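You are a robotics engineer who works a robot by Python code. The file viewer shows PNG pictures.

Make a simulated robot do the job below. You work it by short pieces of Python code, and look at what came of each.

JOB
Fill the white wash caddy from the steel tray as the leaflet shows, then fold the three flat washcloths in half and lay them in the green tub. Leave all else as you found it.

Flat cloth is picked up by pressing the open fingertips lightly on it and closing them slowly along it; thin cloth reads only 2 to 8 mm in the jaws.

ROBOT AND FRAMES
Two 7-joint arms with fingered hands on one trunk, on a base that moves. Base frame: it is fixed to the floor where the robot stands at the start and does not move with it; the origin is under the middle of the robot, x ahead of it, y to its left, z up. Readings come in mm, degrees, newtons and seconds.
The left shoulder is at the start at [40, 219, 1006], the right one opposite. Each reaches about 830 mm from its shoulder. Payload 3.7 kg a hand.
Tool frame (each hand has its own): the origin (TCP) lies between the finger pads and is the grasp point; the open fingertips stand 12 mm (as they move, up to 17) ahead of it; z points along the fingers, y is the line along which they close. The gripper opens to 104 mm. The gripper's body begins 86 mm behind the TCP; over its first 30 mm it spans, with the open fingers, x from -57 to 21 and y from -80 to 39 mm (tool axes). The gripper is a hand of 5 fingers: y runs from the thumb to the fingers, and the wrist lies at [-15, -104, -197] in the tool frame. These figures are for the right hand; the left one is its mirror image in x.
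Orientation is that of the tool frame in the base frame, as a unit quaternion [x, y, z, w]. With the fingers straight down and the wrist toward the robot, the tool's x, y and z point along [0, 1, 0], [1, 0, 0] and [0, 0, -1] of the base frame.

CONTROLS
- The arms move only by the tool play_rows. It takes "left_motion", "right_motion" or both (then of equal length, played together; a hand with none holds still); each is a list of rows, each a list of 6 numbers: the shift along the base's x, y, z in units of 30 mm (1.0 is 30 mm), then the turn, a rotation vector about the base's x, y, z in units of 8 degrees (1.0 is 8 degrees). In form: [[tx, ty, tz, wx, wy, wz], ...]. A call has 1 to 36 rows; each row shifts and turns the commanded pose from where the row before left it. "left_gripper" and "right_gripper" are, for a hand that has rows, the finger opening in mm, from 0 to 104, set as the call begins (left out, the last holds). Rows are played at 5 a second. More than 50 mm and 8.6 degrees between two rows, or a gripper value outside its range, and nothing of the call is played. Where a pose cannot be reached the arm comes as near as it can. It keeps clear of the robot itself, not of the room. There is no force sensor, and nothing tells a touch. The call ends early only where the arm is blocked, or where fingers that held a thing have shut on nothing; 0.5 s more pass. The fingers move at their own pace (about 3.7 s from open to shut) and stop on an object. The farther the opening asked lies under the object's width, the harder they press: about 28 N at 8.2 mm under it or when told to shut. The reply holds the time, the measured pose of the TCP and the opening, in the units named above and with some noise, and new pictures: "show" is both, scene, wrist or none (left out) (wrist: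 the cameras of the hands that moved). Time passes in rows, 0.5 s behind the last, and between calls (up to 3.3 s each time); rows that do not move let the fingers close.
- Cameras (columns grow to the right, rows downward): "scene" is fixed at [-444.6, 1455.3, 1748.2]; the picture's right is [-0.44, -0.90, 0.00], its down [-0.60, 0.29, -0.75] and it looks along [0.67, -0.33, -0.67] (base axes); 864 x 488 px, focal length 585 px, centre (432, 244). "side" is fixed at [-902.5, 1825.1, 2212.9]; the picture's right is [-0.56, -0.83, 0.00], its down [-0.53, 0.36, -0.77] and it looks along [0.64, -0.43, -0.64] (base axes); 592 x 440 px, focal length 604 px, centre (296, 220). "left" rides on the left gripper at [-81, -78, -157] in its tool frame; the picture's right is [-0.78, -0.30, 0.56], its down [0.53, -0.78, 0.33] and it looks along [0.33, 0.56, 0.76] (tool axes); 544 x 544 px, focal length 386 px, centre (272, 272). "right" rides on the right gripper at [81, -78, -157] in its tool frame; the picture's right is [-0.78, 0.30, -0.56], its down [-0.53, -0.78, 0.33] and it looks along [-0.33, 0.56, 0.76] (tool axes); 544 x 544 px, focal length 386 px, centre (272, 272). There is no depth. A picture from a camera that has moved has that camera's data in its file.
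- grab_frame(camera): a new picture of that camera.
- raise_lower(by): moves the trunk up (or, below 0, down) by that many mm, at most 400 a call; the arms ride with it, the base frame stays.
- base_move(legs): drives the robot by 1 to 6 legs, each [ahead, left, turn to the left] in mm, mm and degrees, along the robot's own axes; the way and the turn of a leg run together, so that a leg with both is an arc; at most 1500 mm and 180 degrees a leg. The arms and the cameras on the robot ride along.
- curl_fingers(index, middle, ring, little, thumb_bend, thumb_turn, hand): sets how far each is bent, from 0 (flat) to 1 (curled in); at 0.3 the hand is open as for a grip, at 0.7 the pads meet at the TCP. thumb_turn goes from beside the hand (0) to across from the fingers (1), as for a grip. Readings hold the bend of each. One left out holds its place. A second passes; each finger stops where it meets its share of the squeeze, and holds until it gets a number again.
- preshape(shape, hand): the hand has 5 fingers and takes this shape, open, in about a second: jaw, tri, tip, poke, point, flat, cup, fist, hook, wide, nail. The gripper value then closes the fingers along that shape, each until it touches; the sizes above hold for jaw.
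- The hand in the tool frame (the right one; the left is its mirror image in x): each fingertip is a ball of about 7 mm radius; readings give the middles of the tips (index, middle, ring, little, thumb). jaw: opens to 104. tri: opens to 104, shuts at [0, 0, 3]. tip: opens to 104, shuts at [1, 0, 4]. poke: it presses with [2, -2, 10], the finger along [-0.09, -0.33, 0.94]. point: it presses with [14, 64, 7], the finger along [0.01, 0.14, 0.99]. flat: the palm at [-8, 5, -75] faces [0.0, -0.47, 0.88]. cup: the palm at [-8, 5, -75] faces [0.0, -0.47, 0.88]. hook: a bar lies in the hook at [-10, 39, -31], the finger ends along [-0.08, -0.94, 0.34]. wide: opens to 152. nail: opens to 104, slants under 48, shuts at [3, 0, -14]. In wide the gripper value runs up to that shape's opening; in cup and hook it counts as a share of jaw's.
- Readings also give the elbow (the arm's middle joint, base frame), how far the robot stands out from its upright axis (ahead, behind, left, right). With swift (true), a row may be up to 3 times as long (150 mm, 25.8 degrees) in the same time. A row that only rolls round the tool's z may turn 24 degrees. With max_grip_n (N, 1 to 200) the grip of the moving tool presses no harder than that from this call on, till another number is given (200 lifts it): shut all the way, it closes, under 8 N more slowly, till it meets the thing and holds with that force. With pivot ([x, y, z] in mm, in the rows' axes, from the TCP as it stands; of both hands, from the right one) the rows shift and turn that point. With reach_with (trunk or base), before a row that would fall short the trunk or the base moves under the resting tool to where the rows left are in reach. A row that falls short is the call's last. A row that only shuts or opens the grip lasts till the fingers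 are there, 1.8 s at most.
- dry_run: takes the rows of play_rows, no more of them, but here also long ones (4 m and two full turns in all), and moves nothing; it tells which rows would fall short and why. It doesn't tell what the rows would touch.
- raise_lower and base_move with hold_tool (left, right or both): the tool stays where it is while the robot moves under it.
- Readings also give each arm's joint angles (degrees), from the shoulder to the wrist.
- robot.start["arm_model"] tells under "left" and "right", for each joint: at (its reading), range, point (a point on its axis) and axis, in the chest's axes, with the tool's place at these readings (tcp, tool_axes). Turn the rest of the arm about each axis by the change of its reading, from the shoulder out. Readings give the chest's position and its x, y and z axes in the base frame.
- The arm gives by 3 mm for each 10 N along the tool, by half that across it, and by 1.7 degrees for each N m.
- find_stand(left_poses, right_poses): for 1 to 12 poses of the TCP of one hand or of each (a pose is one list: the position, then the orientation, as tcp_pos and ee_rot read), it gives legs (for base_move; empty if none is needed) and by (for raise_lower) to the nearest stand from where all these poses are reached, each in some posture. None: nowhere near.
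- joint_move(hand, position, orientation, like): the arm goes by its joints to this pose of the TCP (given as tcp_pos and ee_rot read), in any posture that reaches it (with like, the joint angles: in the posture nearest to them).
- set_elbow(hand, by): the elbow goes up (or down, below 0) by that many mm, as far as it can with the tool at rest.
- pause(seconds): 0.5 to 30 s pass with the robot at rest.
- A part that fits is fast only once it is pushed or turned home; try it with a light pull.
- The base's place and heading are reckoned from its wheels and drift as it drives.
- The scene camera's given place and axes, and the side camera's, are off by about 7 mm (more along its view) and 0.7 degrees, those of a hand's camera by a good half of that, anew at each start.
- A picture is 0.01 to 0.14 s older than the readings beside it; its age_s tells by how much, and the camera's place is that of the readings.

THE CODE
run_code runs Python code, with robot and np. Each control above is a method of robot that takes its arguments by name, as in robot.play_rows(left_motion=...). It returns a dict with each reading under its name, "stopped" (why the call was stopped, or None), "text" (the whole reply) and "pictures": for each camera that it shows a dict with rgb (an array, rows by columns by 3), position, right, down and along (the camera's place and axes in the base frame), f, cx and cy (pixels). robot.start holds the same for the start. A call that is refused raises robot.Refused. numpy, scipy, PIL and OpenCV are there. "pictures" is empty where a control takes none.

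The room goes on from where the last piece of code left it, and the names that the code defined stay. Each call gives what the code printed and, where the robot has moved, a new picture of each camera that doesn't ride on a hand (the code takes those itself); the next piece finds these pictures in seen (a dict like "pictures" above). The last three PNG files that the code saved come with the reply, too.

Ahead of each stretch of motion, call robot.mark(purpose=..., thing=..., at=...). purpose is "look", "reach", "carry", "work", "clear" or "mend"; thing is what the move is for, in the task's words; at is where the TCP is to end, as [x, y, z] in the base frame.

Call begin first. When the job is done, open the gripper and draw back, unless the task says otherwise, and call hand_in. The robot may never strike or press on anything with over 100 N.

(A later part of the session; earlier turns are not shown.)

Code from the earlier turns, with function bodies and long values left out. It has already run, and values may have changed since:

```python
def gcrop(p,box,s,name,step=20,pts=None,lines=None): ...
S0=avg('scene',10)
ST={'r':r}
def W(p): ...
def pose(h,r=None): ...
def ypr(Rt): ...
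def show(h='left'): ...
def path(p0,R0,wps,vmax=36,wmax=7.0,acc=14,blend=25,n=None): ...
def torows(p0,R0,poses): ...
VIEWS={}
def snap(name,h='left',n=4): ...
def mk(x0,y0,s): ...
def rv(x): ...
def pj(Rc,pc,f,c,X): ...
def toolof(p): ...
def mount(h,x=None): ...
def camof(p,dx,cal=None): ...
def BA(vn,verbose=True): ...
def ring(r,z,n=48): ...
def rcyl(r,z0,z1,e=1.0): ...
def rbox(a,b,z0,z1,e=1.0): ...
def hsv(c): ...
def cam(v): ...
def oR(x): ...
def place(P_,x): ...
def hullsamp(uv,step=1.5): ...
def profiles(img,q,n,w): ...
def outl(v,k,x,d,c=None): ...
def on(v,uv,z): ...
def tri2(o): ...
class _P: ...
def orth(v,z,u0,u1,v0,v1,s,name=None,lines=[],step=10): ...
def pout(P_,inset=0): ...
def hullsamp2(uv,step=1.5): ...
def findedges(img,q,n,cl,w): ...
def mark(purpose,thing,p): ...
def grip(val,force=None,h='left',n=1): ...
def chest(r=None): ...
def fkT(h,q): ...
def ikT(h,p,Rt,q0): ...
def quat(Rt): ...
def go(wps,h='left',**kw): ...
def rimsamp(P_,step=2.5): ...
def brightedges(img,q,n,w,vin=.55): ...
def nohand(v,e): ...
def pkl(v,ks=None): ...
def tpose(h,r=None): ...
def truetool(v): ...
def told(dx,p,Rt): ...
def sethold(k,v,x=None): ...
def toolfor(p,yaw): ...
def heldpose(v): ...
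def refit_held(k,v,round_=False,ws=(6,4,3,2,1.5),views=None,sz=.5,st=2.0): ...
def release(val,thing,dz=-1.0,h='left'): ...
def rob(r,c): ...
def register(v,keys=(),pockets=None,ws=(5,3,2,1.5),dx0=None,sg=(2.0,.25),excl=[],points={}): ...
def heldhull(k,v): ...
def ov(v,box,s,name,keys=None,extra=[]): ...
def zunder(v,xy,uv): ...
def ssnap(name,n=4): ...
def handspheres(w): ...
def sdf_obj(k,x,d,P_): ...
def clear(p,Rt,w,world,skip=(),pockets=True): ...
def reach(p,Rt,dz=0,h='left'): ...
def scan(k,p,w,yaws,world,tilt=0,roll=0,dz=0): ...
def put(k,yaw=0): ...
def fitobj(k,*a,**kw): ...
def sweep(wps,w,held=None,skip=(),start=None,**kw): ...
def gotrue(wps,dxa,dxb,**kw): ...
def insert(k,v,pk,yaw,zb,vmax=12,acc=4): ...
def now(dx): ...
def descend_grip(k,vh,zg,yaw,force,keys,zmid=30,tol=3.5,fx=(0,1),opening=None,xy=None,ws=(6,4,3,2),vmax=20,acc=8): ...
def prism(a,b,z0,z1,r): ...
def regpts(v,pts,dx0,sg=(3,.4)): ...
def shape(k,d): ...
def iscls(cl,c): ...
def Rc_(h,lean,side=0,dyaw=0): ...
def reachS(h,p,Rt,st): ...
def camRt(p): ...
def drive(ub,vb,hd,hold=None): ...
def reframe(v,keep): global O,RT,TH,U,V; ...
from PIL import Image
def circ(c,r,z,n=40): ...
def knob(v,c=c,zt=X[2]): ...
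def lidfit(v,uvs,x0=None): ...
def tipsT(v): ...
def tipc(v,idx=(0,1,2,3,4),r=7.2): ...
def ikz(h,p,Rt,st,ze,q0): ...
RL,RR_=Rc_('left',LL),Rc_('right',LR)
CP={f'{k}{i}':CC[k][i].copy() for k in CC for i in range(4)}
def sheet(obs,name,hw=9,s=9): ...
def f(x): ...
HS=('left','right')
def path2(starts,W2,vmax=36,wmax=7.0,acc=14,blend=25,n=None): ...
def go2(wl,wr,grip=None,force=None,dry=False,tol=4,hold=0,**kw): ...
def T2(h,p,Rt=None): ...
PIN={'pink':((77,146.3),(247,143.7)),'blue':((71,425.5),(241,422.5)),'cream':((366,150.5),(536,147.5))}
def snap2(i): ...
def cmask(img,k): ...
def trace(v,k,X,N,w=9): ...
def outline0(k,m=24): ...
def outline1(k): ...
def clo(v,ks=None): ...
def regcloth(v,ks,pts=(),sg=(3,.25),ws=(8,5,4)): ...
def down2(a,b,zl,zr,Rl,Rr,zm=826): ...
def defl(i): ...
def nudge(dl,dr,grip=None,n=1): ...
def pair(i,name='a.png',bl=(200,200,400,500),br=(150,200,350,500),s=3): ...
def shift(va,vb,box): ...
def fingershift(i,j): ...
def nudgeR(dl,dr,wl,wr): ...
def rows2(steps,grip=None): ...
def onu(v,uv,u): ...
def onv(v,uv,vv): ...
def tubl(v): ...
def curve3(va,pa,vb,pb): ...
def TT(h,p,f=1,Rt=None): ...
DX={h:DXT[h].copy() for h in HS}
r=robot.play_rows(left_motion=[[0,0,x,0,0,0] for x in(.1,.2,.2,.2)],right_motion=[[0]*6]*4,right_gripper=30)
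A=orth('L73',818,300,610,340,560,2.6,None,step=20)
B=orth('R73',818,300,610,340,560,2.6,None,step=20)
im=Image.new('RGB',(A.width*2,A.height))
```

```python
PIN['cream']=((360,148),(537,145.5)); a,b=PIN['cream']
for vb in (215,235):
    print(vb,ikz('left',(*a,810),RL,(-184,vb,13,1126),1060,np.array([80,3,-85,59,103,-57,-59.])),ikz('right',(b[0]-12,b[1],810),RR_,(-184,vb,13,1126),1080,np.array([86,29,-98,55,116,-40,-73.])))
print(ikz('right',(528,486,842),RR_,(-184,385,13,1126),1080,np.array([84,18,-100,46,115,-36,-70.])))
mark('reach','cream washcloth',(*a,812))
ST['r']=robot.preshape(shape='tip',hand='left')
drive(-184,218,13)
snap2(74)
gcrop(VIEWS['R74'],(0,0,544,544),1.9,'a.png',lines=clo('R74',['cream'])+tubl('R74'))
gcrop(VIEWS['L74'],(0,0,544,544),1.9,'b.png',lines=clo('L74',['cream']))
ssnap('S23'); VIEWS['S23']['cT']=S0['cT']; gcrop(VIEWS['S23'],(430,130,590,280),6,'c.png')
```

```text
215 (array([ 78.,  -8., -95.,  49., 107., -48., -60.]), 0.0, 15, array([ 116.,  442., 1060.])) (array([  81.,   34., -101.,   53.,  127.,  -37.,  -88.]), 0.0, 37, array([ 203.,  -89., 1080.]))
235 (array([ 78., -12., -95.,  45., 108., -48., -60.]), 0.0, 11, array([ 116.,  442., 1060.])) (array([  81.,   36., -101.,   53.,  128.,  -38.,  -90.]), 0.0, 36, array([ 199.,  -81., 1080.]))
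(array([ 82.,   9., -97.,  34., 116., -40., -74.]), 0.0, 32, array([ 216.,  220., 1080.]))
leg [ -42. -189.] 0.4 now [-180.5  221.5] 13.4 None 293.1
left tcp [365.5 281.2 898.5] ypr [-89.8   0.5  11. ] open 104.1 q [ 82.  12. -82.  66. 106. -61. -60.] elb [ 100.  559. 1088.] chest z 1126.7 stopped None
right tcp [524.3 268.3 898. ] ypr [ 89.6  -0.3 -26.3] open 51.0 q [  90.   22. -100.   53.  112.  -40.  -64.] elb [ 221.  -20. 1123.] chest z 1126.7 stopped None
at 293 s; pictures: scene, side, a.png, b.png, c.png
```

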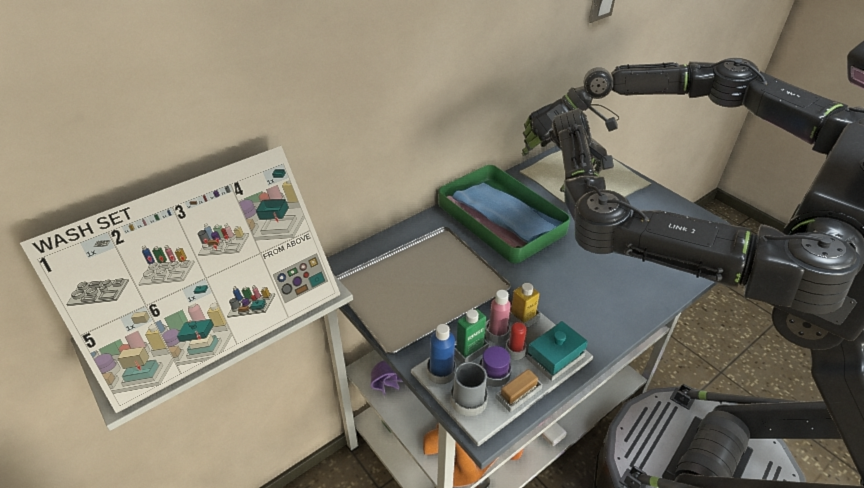

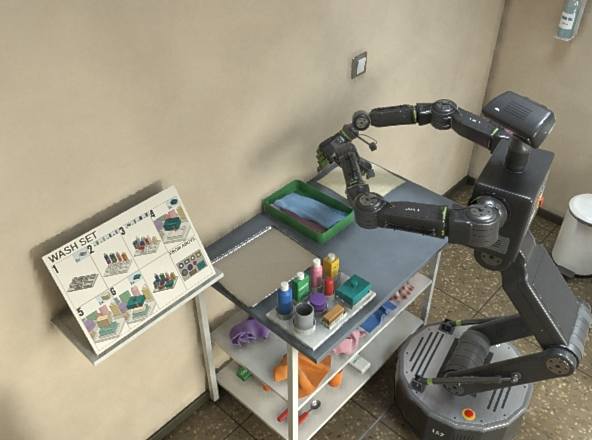

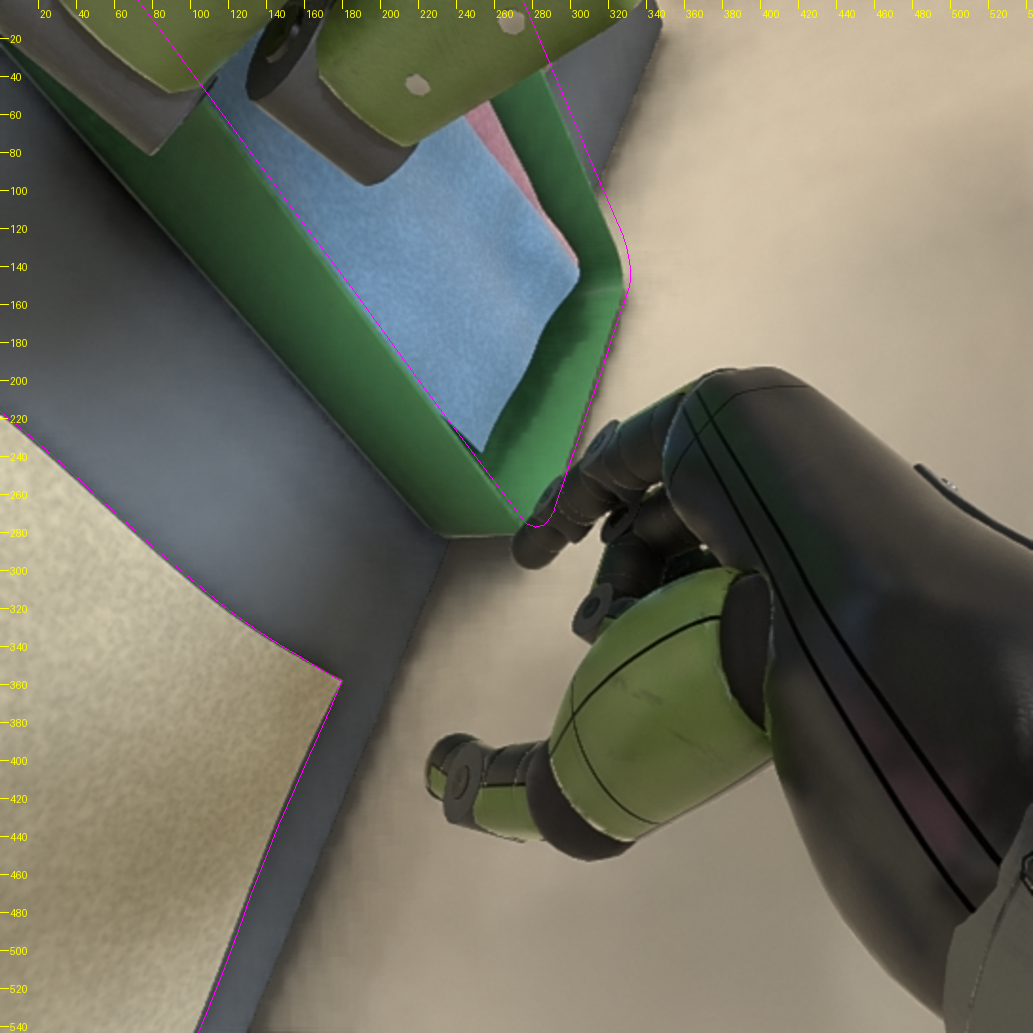

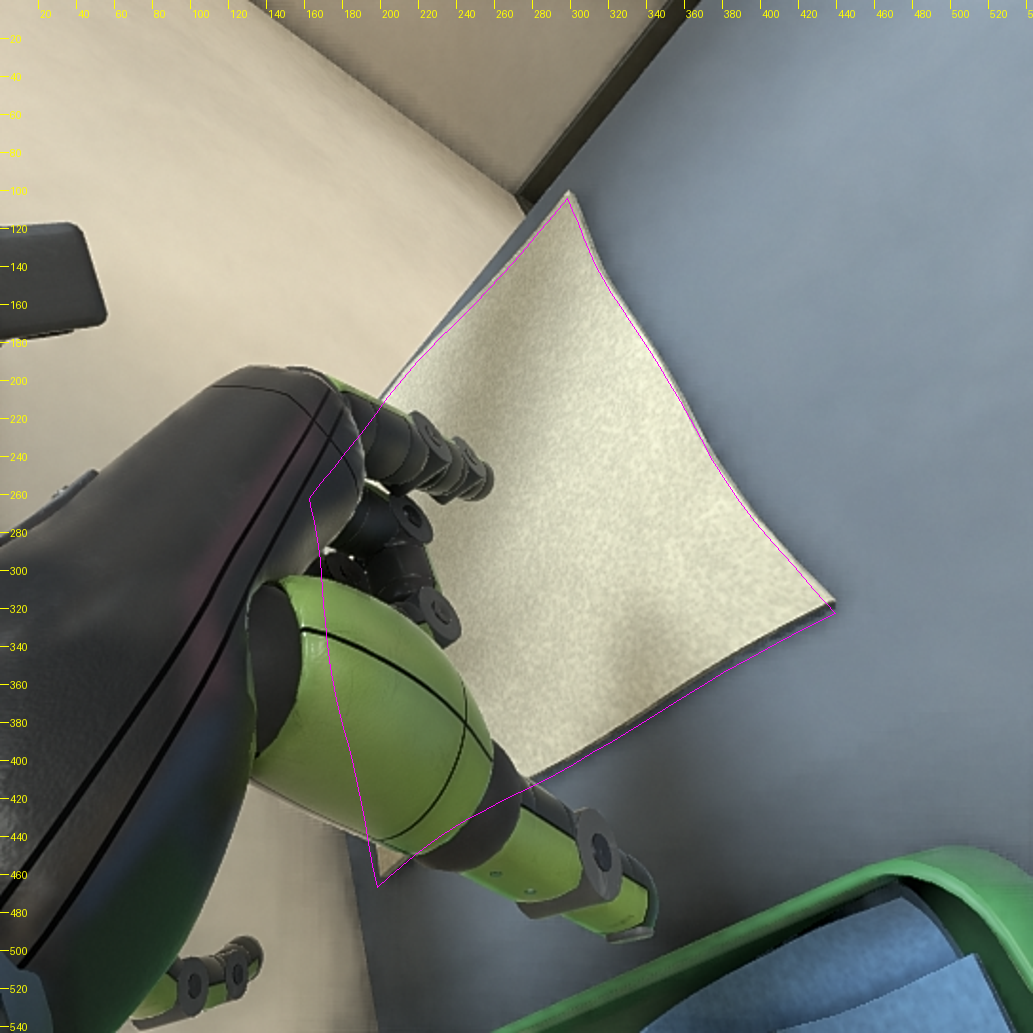

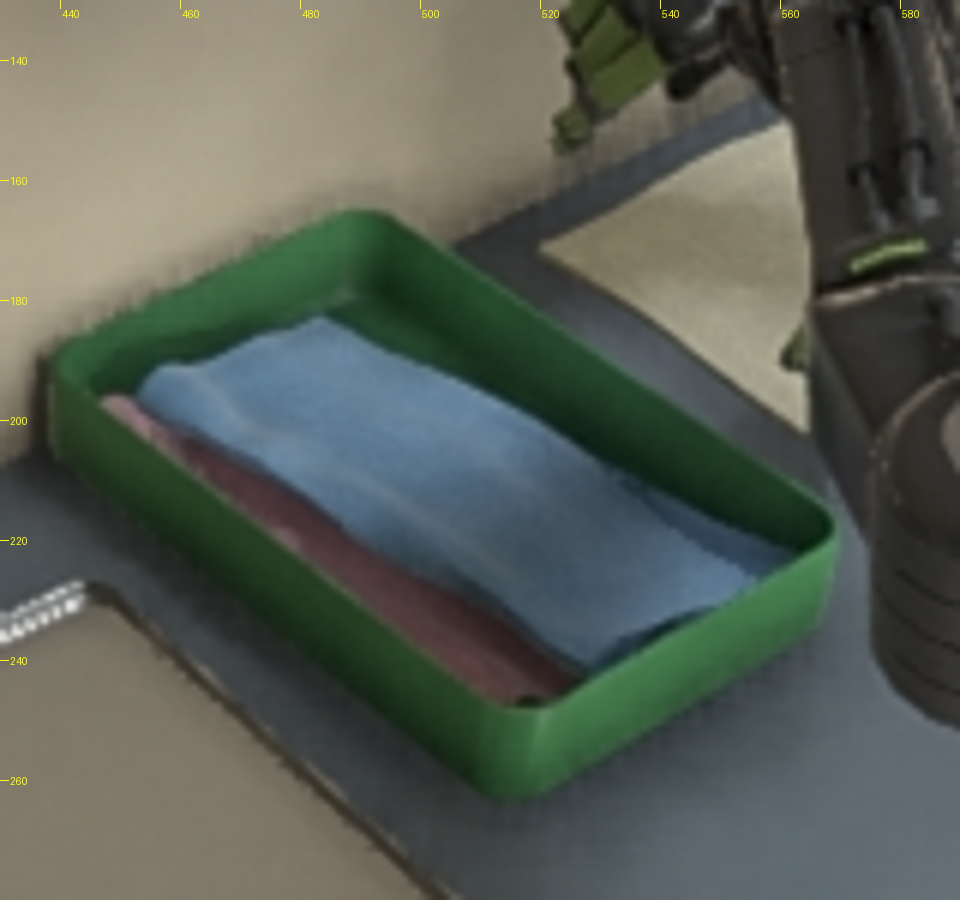

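```python
regcloth('L74',['cream'],[(CP['cream1'],(299.3,100.5)),(CP['cream2'],(438.3,316)),(CP['cream3'],(200,461))],sg=(4,.25))
regcloth('R74',['cream'],[(CP['cream3'],(179,358.5))],sg=(4,.25))
wl=[T2('left',(361,170,872),RL),T2('left',(*a,836),RL)]; wr=[T2('right',(536,166,872),RR_),T2('right',(b[0]-1,b[1],836),RR_)]
go2(wl,wr,grip=102,vmax=20,acc=6)
snap2(75); print(ST['r']['left_fingertips'],ST['r']['right_fingertips'])
gcrop(VIEWS['R75'],(0,0,544,544),1.9,'a.png',lines=clo('R75',['cream'])+tipc('R75',(0,4))+tubl('R75'))
gcrop(VIEWS['L75'],(0,0,544,544),1.9,'b.png',lines=clo('L75',['cream'])+tipc('L75',(0,4)))
```

```text
regcloth L74 [-2.   -3.85  2.42 -0.03 -0.67 -0.3 ] n 51 med 0.38 [-0.5  0.3  0.1  0.2 -0.3 -0. ]
regcloth R74 [12.5   3.19  3.16 -0.05  0.06  0.14] n 18 med 0.36 [-0.7  0.2]
left tcp [363.1 152.1 833.9] ypr [-89.8   0.   11.4] open 90.2 q [ 77.  -7. -87.  52. 100. -53. -56.] elb [ 118.  454. 1059.] chest z 1126.9 stopped None
right tcp [523.1 144.7 833.1] ypr [ 89.7  -0.2 -26.2] open 100.8 q [ 80.  38. -94.  59. 116. -40. -80.] elb [ 197. -102. 1082.] chest z 1126.9 stopped None
[[0.2, 57.7, 2.1], [9.0, -3.2, -47.7], [25.3, -6.5, -56.5], [37.2, -7.9, -62.1], [0.0, -59.1, 2.5]] [[0.6, 55.6, 3.0], [-8.9, -4.6, -47.0], [-25.4, -6.6, -55.0], [-36.4, -8.2, -62.3], [0.1, -58.7, 1.7]]
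at 301 s; pictures: scene, side, a.png, b.png
```

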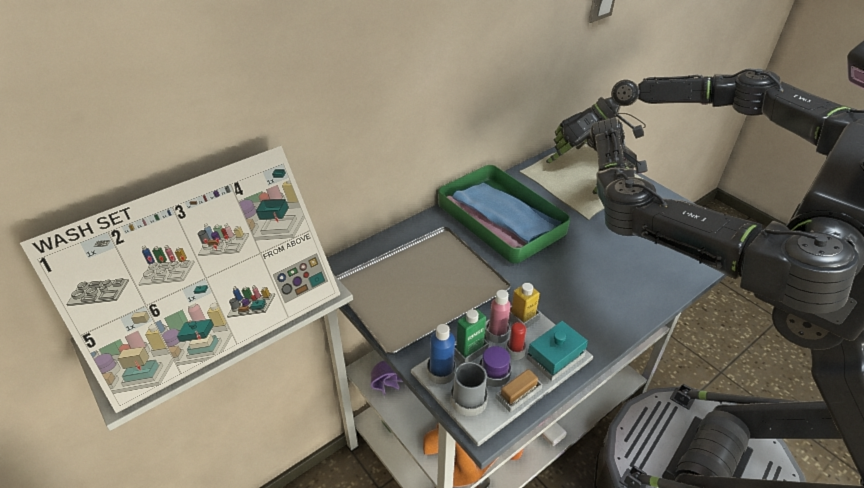

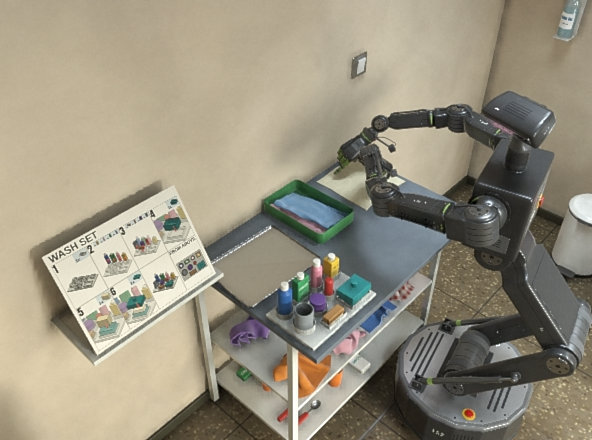

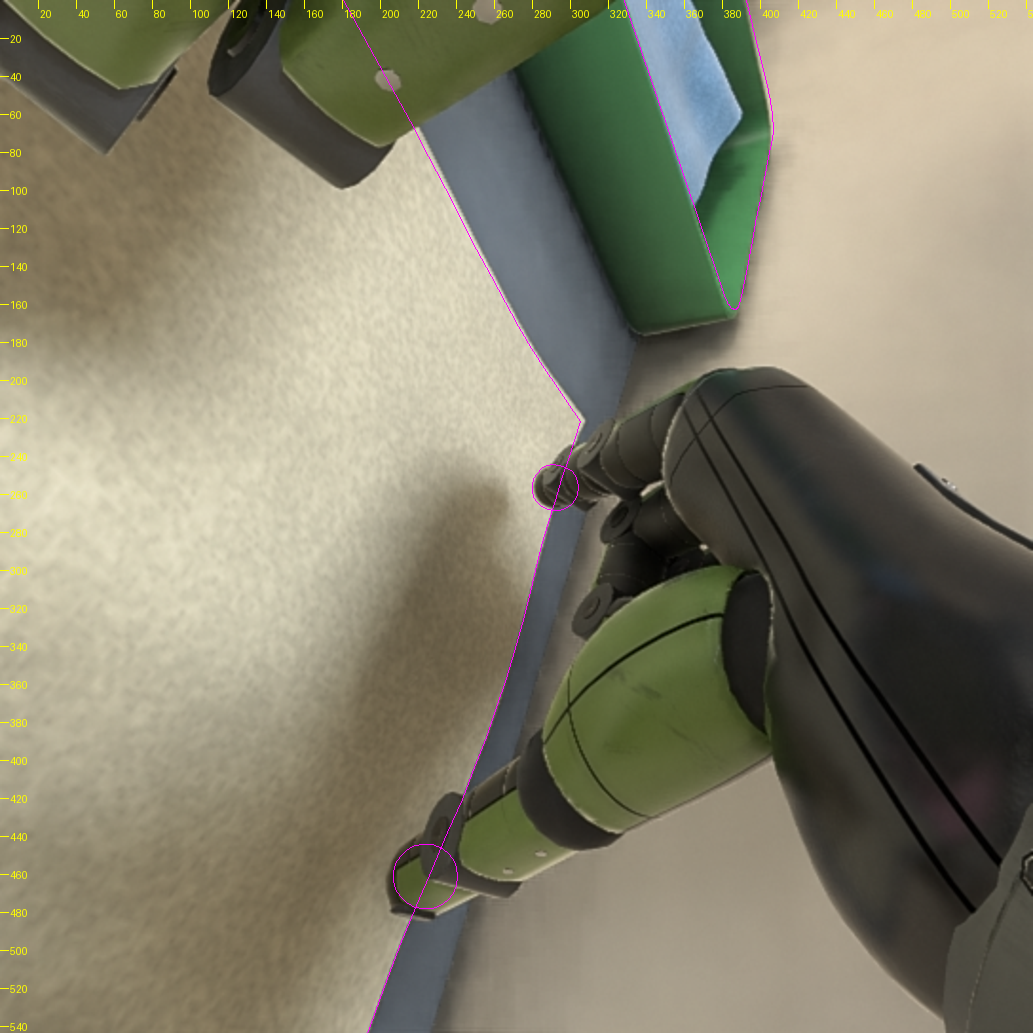

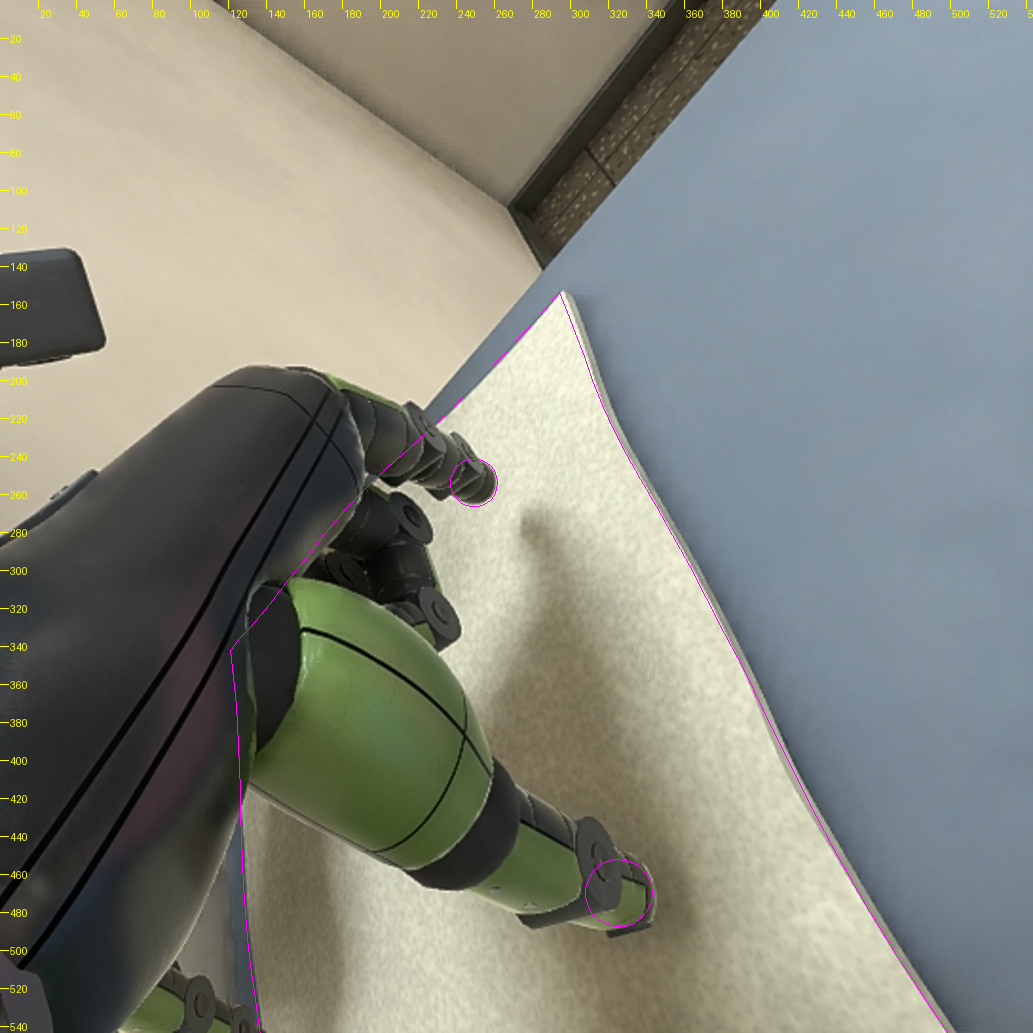

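```python
regcloth('R75',['cream'],[(CP['cream3'],(307.7,220.5))],sg=(2,.2)); regcloth('L75',['cream'],[(CP['cream1'],(296,153))],sg=(2,.2))
print(tipsT('L75')[[0,4]].round(1),tipsT('R75')[[0,4]].round(1))
DX['left'][3]+=.35
down2(a,b,809.4,810.1,rv([1.1,0,0])@RL,rv([-.5,0,0])@RR_); defl(76)
FB={'L':{'index':(228,228,266,270),'thumb':(295,440,348,495)},'R':{'index':(278,230,315,270),'thumb':(198,430,245,490)}}
fingershift(75,76); pair(76,'a.png',(180,180,420,520),(130,180,370,520),3)
```

```text
regcloth R75 [12.89  2.36  2.44 -0.16  0.08  0.18] n 21 med 0.32 [-1.   0.1]
regcloth L75 [-1.42 -3.89  3.03 -0.07 -0.71 -0.21] n 33 med 0.49 [-0.1  0.4]
[[361.8  90.8 834.9]
 [361.8 207.6 834.4]] [[537.7 201.8 831.9]
 [537.3  87.5 834. ]]
left tcp [361.1 151.8 808.3] ypr [-89.9  -0.7  11.4] open 90.2 q [ 75.  -8. -88.  49.  98. -52. -58.] elb [ 114.  445. 1046.] chest z 1127.1 stopped None
right tcp [523.2 145.2 809.8] ypr [ 90.    0.2 -26.1] open 100.1 q [ 77.  36. -92.  55. 117. -39. -84.] elb [ 198.  -95. 1066.] chest z 1127.1 stopped None
left defl [-0.21 -1.52  2.25] [-0.34 -0.04 -0.09] [[0.3, 58.3, 2.5], [0.0, -59.1, 2.5]] 90.2
right defl [-0.08  1.21  2.39] [ 0.74 -0.01  0.15] [[0.3, 54.3, 3.1], [-1.2, -59.3, 2.3]] 100.1
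L {'index': [-1.1, 0.41], 'thumb': [-0.01, 0.74]}
R {'index': [2.13, -1.13], 'thumb': [-0.51, 2.76]}
at 310 s; pictures: scene, side, a.png
```

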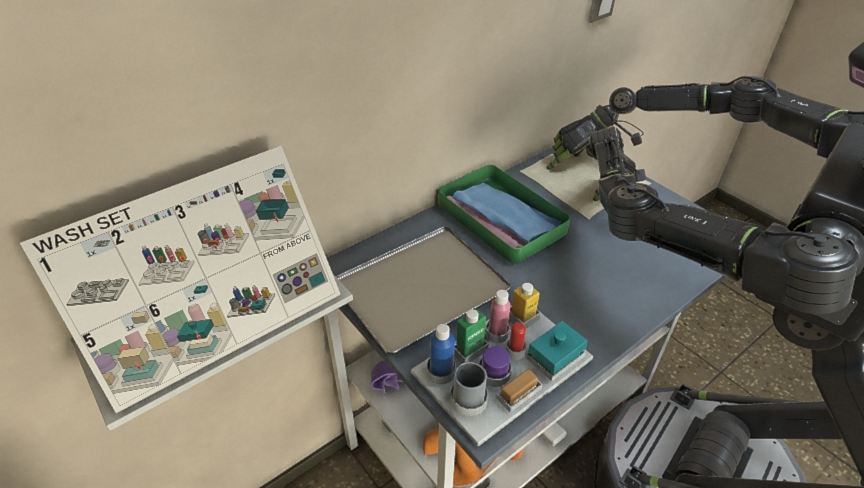

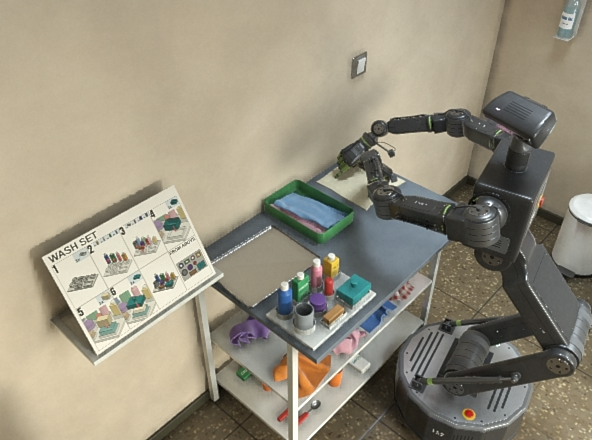

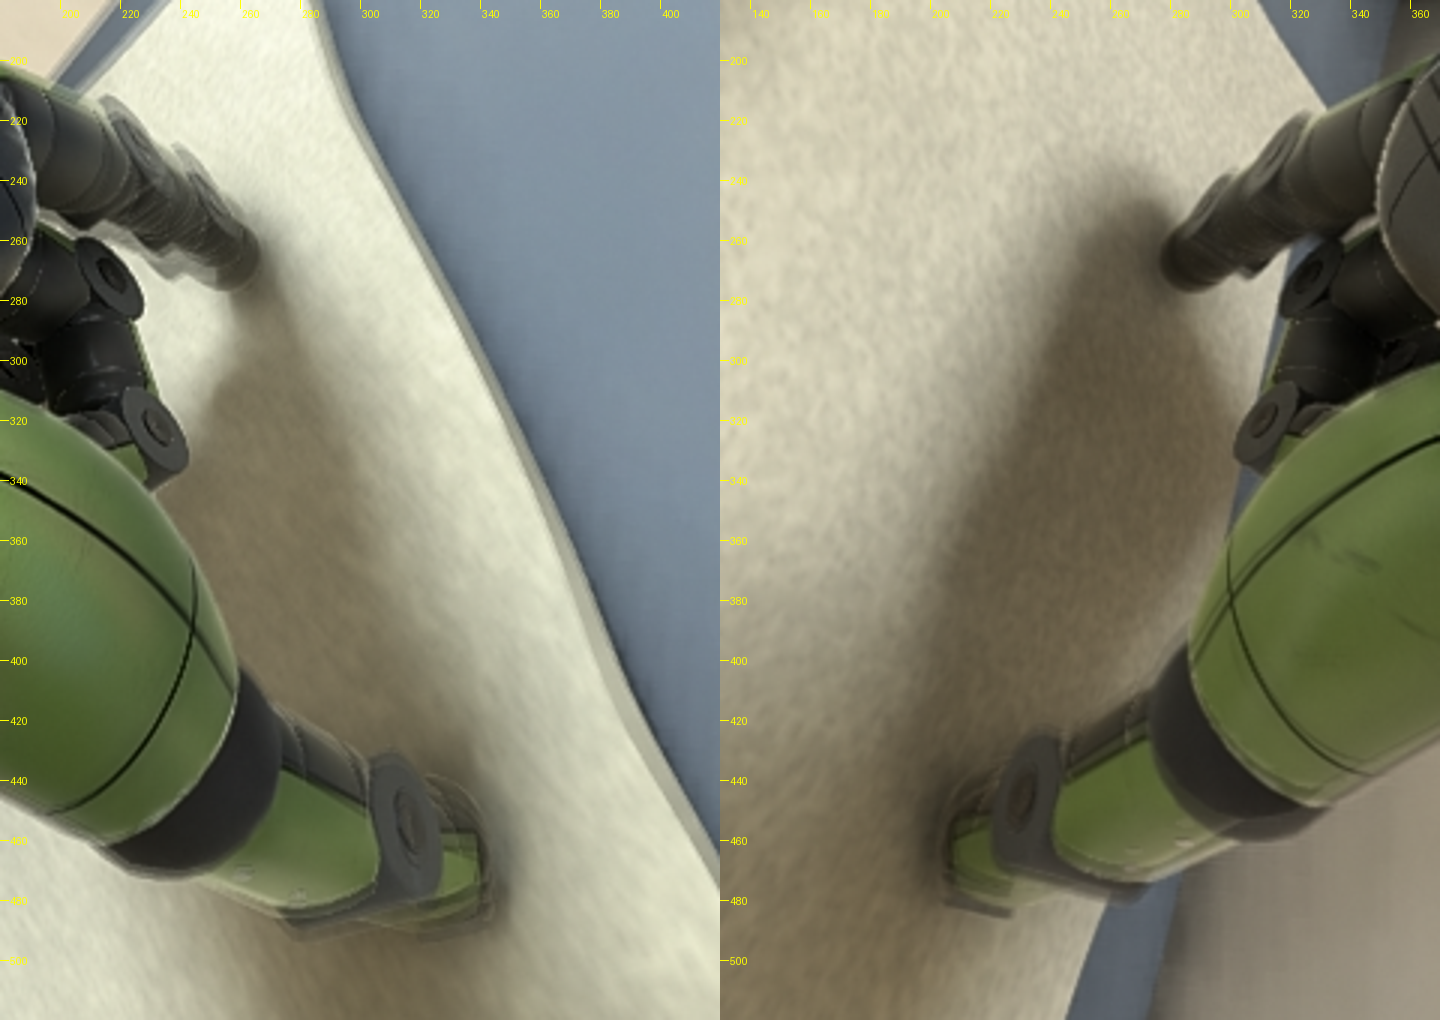

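```python
ims=[]
for i in range(2):
    rl=robot.grab_frame(camera='left'); rr=robot.grab_frame(camera='right')
    print({k:v for k,v in rl.items() if k not in('pictures','text')})
    ims+= [gcrop(rl['pictures']['left']['rgb'],(180,150,460,520),1.6,None),gcrop(rr['pictures']['right']['rgb'],(110,150,390,520),1.6,None)]
im=Image.new('RGB',(448*4,592))
for i,x in enumerate(ims): im.paste(x,(448*i,0))
im.save('a.png'); print(rl['text'])
```

```text
{'stopped': None, 'taken': ''}
{'stopped': None, 'taken': ''}
taken
at 314 s; pictures: a.png
```

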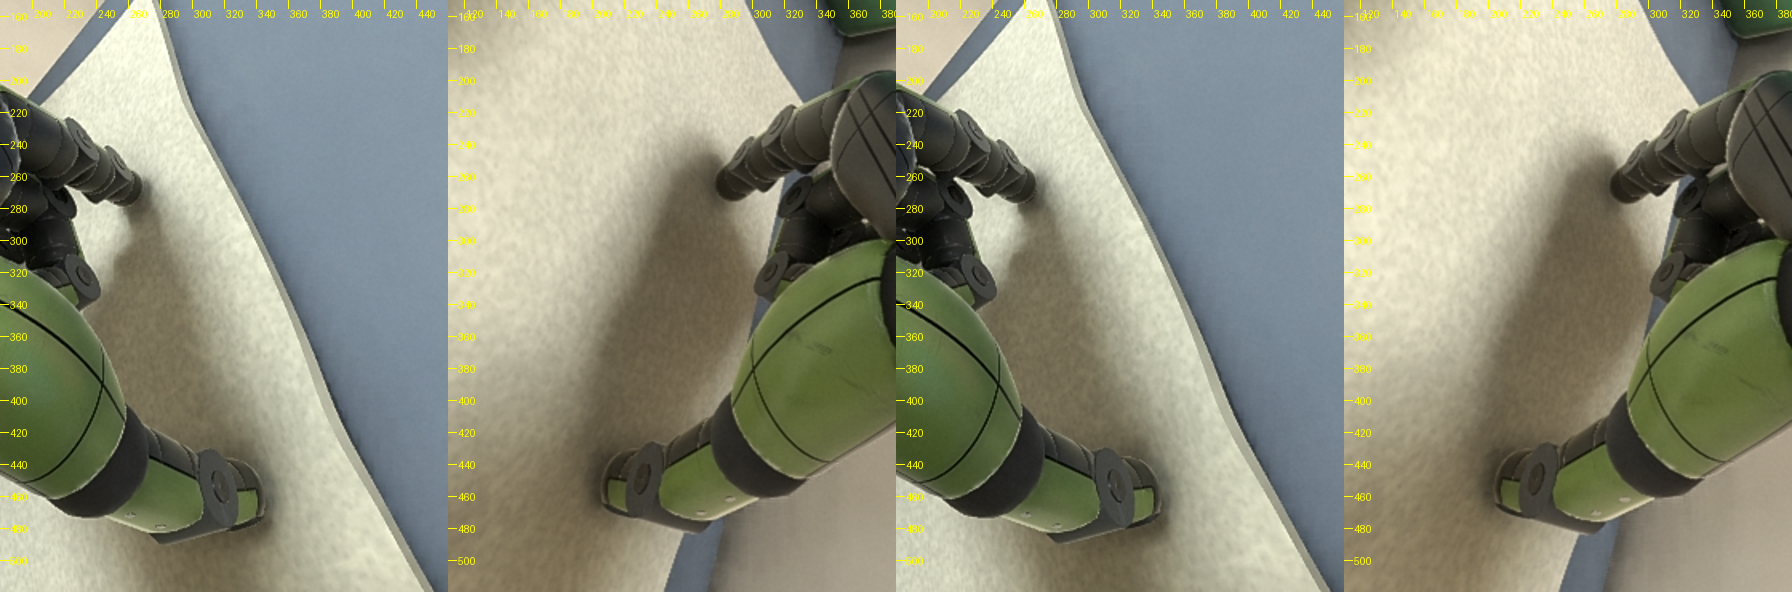

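```python
mark('work','cream washcloth',(*a,811))
rw=[[0,0,1.1/30,0,0,0]]+[[0]*6]*13
r=robot.play_rows(left_motion=rw,right_motion=rw,left_gripper=0,right_gripper=0,max_grip_n=12); ST['r']=r; print(r['time_s'],r['stopped'])
ST['cmd']={h:(ST['cmd'][h][0]+[0,0,1.1],ST['cmd'][h][1]) for h in HS}; defl(77)
pair(77,'a.png',(0,60,544,544),(0,60,544,544),1.5)
pair(77,'b.png',(220,250,400,410),(190,260,370,420),4.5)
```

```text
317.8 None
left defl [0.35 0.99 0.99] [ 0.15 -0.07 -0.01] [[-1.9, 15.2, 2.1], [0.7, -31.9, 2.7]] 40.9
right defl [-0.48  1.05  1.27] [0.5  0.09 0.15] [[1.6, 17.5, 1.5], [-0.3, -19.3, 2.5]] 34.8
at 318 s; pictures: scene, side, a.png, b.png
```

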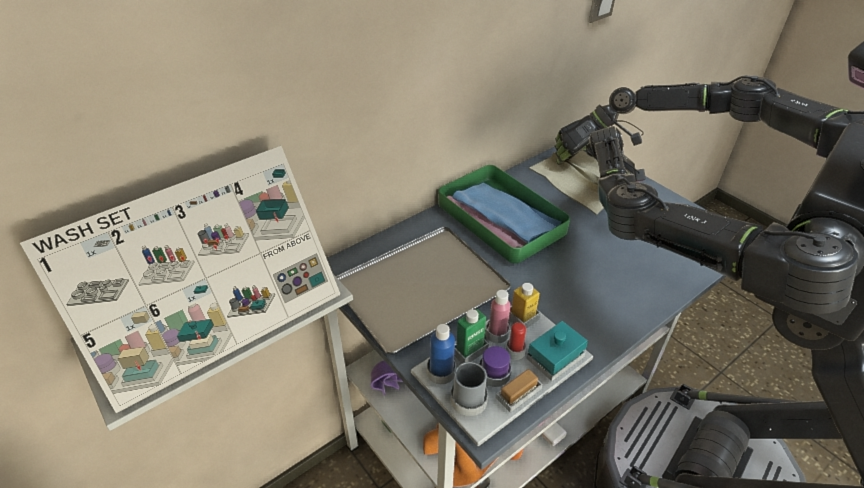

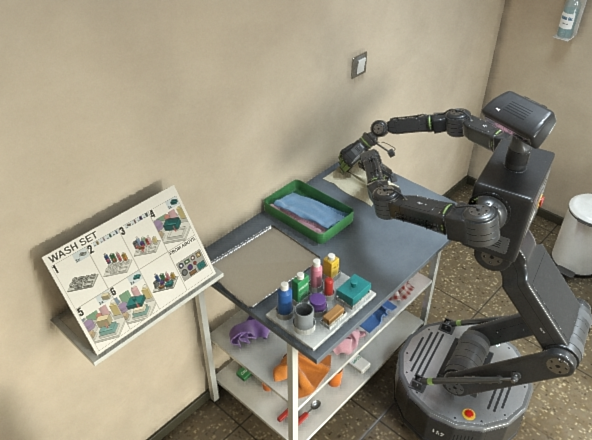

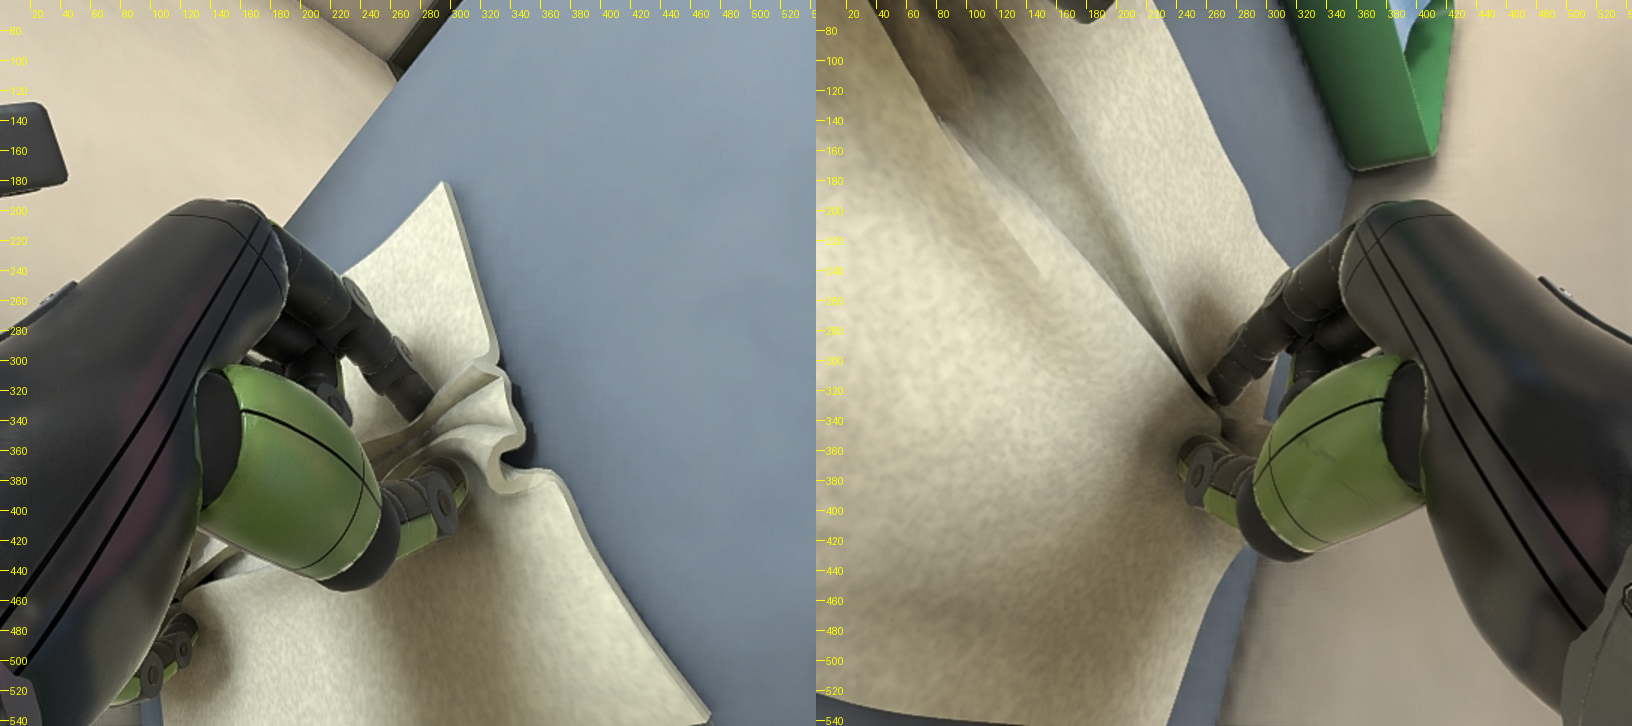

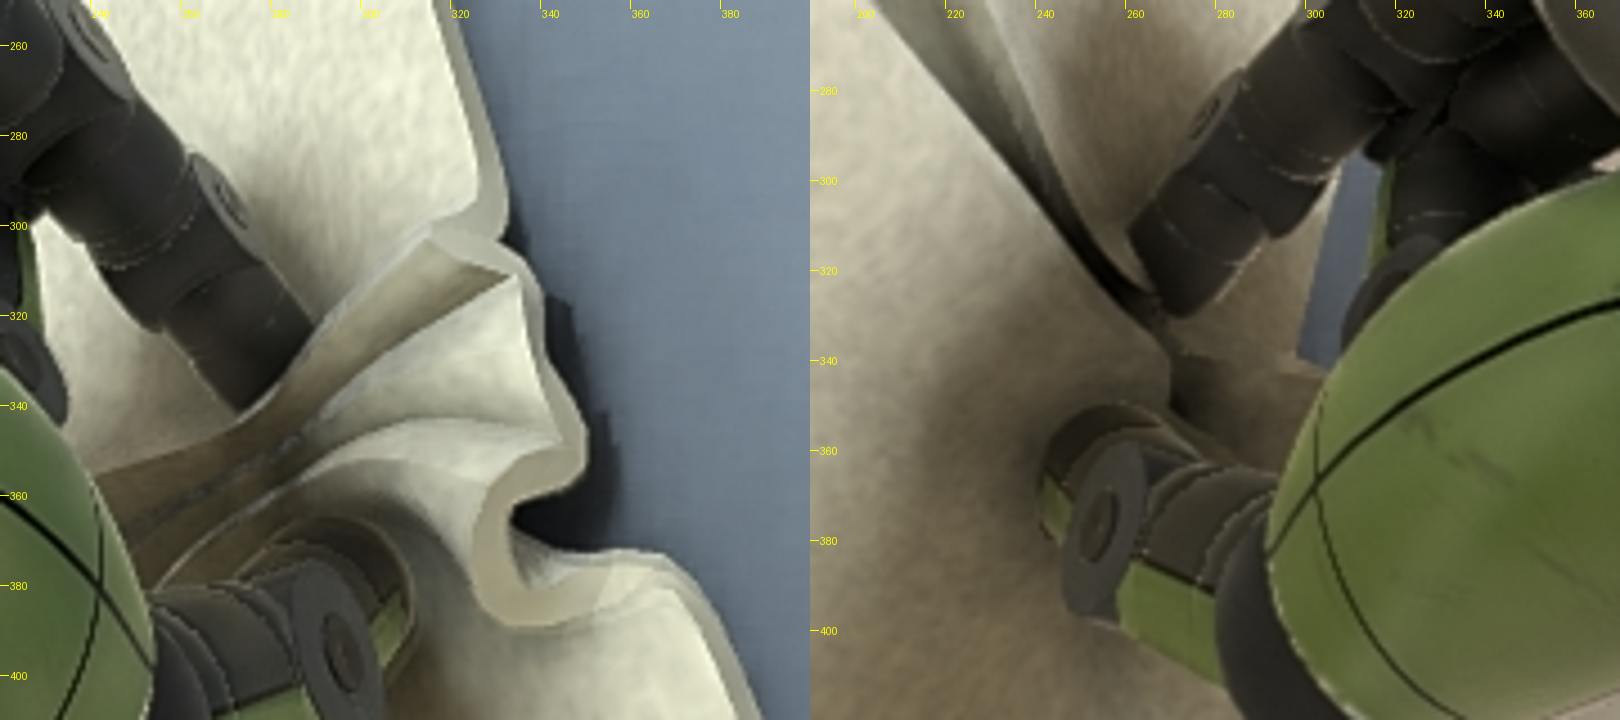

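```python
r=robot.play_rows(left_motion=[[0]*6],right_motion=[[0]*6]); ST['r']=r; print(r['time_s'],r['stopped']); defl(78)
pair(78,'b.png',(220,250,400,410),(190,260,370,420),4.5)
print('corners',on('L78',(295,181),806.5).round(0),on('L78',(471,535),806.5).round(0))
print('left edge',[on('R78',q,806.5).round(0)[:2].tolist() for q in [(235,70),(270,145),(314,236)]],'right edge',[on('R78',q,806.5).round(0)[:2].tolist() for q in [(2,522),(80,537)]])
pair(78,'a.png',(0,60,544,544),(0,60,544,544),1.5)
```

```text
319.0 None
left defl [-0.22 -0.79  2.48] [-0.15 -0.1  -0.07] [[-2.9, 2.2, 2.0], [-0.5, -19.9, 2.4]] 11.0
right defl [-1.05  0.61  2.06] [0.54 0.07 0.14] [[1.3, 11.6, 3.1], [0.7, -13.9, 2.5]] 16.5
corners [316.  72. 806.] [318. 240. 806.]
left edge [[445.0, 250.0], [487.0, 245.0], [557.0, 238.0]] right edge [[464.0, 50.0], [489.0, 51.0]]
at 319 s; pictures: scene, side, b.png, a.png
```

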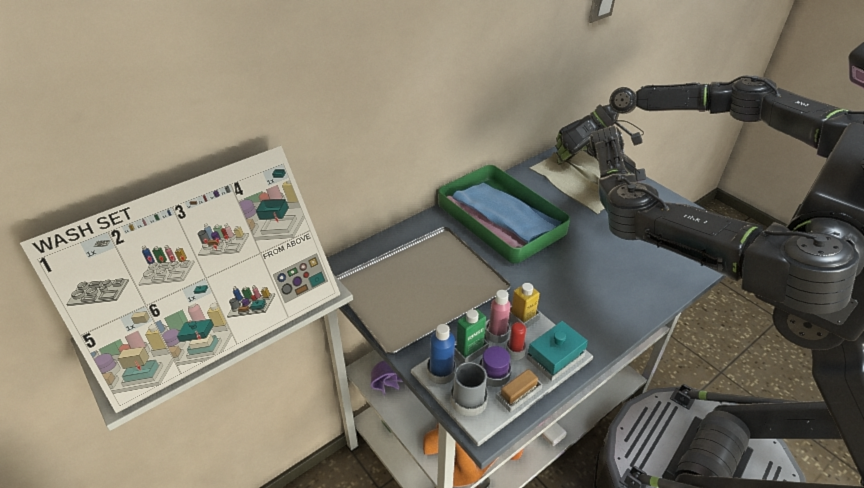

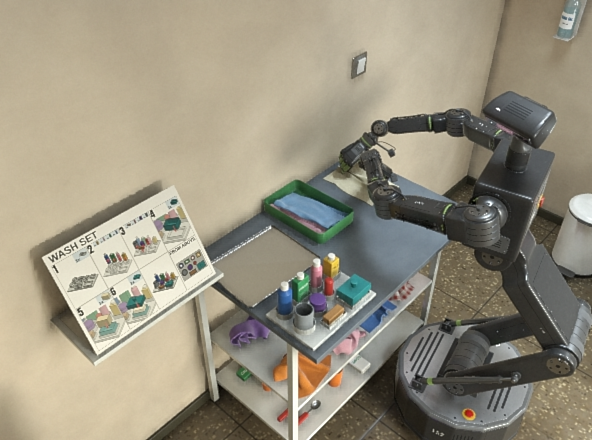

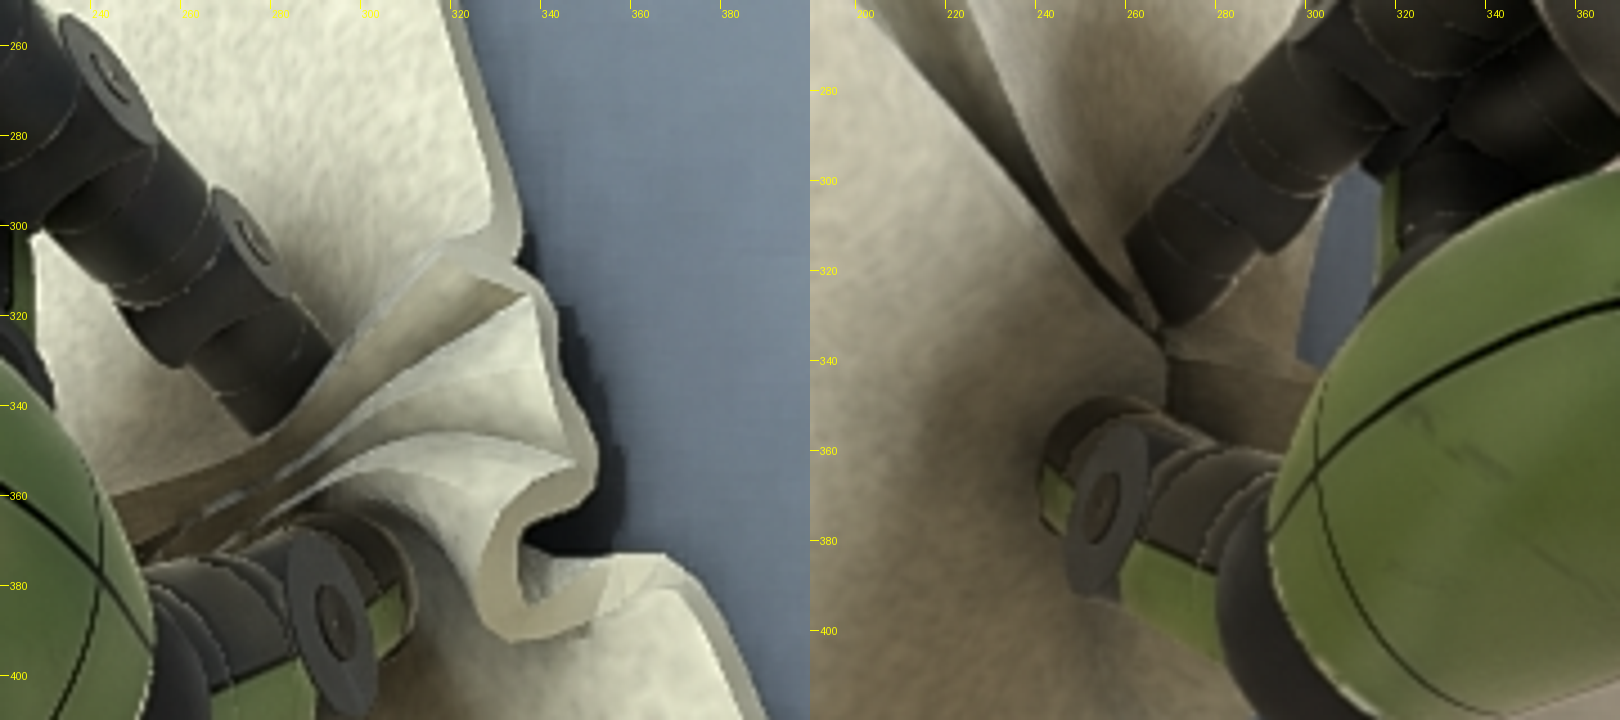

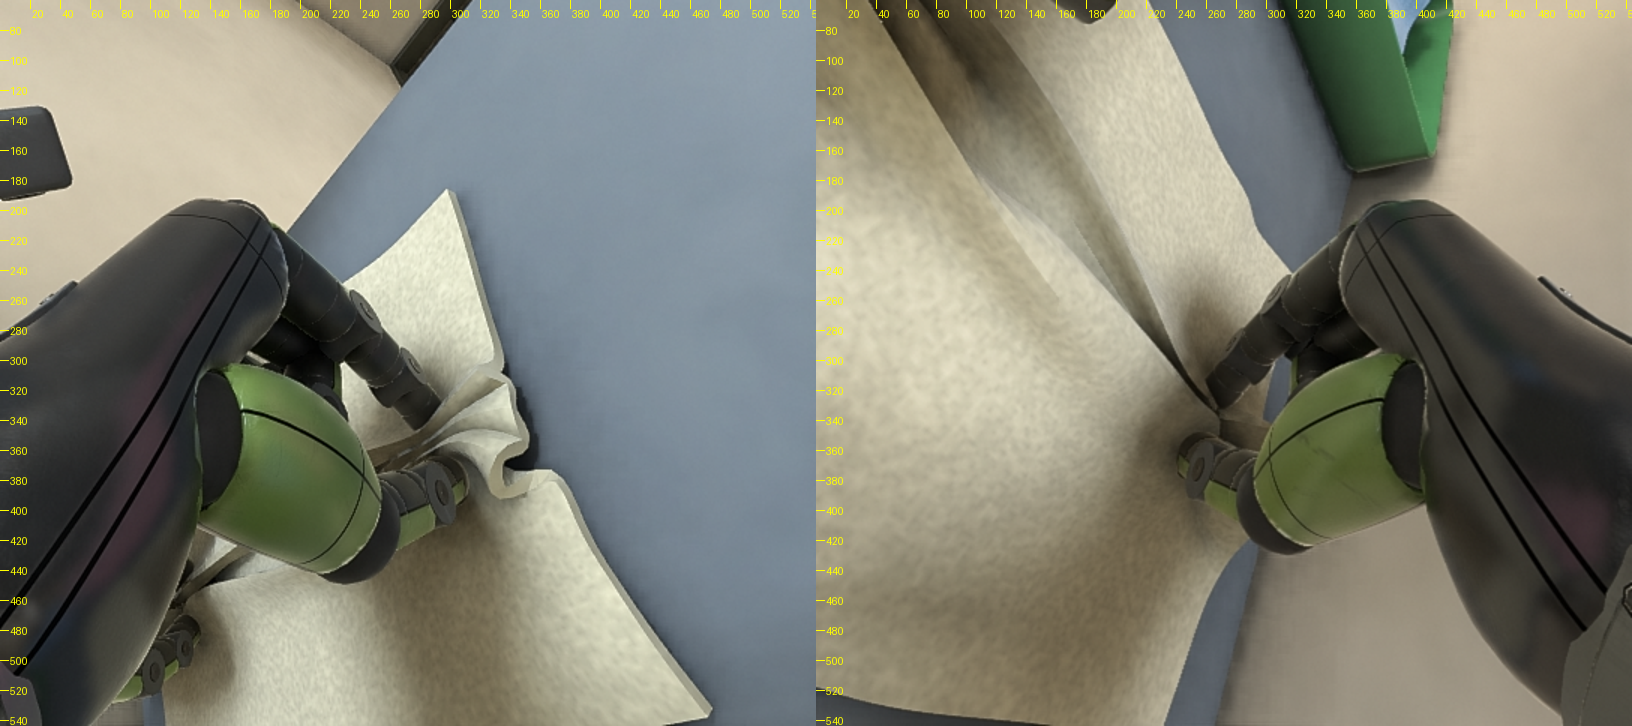

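```python
mark('work','cream washcloth',(*a,905))
rows2([([0,0,z],[0,0,z]) for z in (2,3,5,8,11,13,14,14,14,13,9,5)])
snap2(79); print(ST['r']['left_fingertips'],ST['r']['right_fingertips'])
pair(79,'a.png',(0,60,544,544),(0,60,544,544),1.5)
ssnap('S24'); VIEWS['S24']['cT']=S0['cT']; gcrop(VIEWS['S24'],(500,80,720,240),5,'b.png')
```

```text
left tcp [361.8 152.  918.2] ypr [-89.7  -0.6  11.1] open 2.4 q [ 86.  -6. -84.  56. 102. -59. -50.] elb [ 124.  461. 1107.] chest z 1127.3 stopped None
right tcp [523.1 144.5 919.8] ypr [ 90.1  -0.  -26. ] open 11.0 q [ 90.  40. -95.  63. 116. -47. -74.] elb [ 197. -111. 1128.] chest z 1127.3 stopped None
[[-3.2, 2.7, 4.1], [8.8, -2.0, -58.6], [25.6, -4.5, -64.7], [37.1, -6.5, -70.5], [1.2, -18.8, 4.5]] [[1.9, 8.8, 3.6], [-7.6, -2.3, -59.2], [-24.3, -4.6, -66.1], [-37.0, -6.2, -70.4], [2.9, -9.9, 2.2]]
at 325 s; pictures: scene, side, a.png, b.png
```

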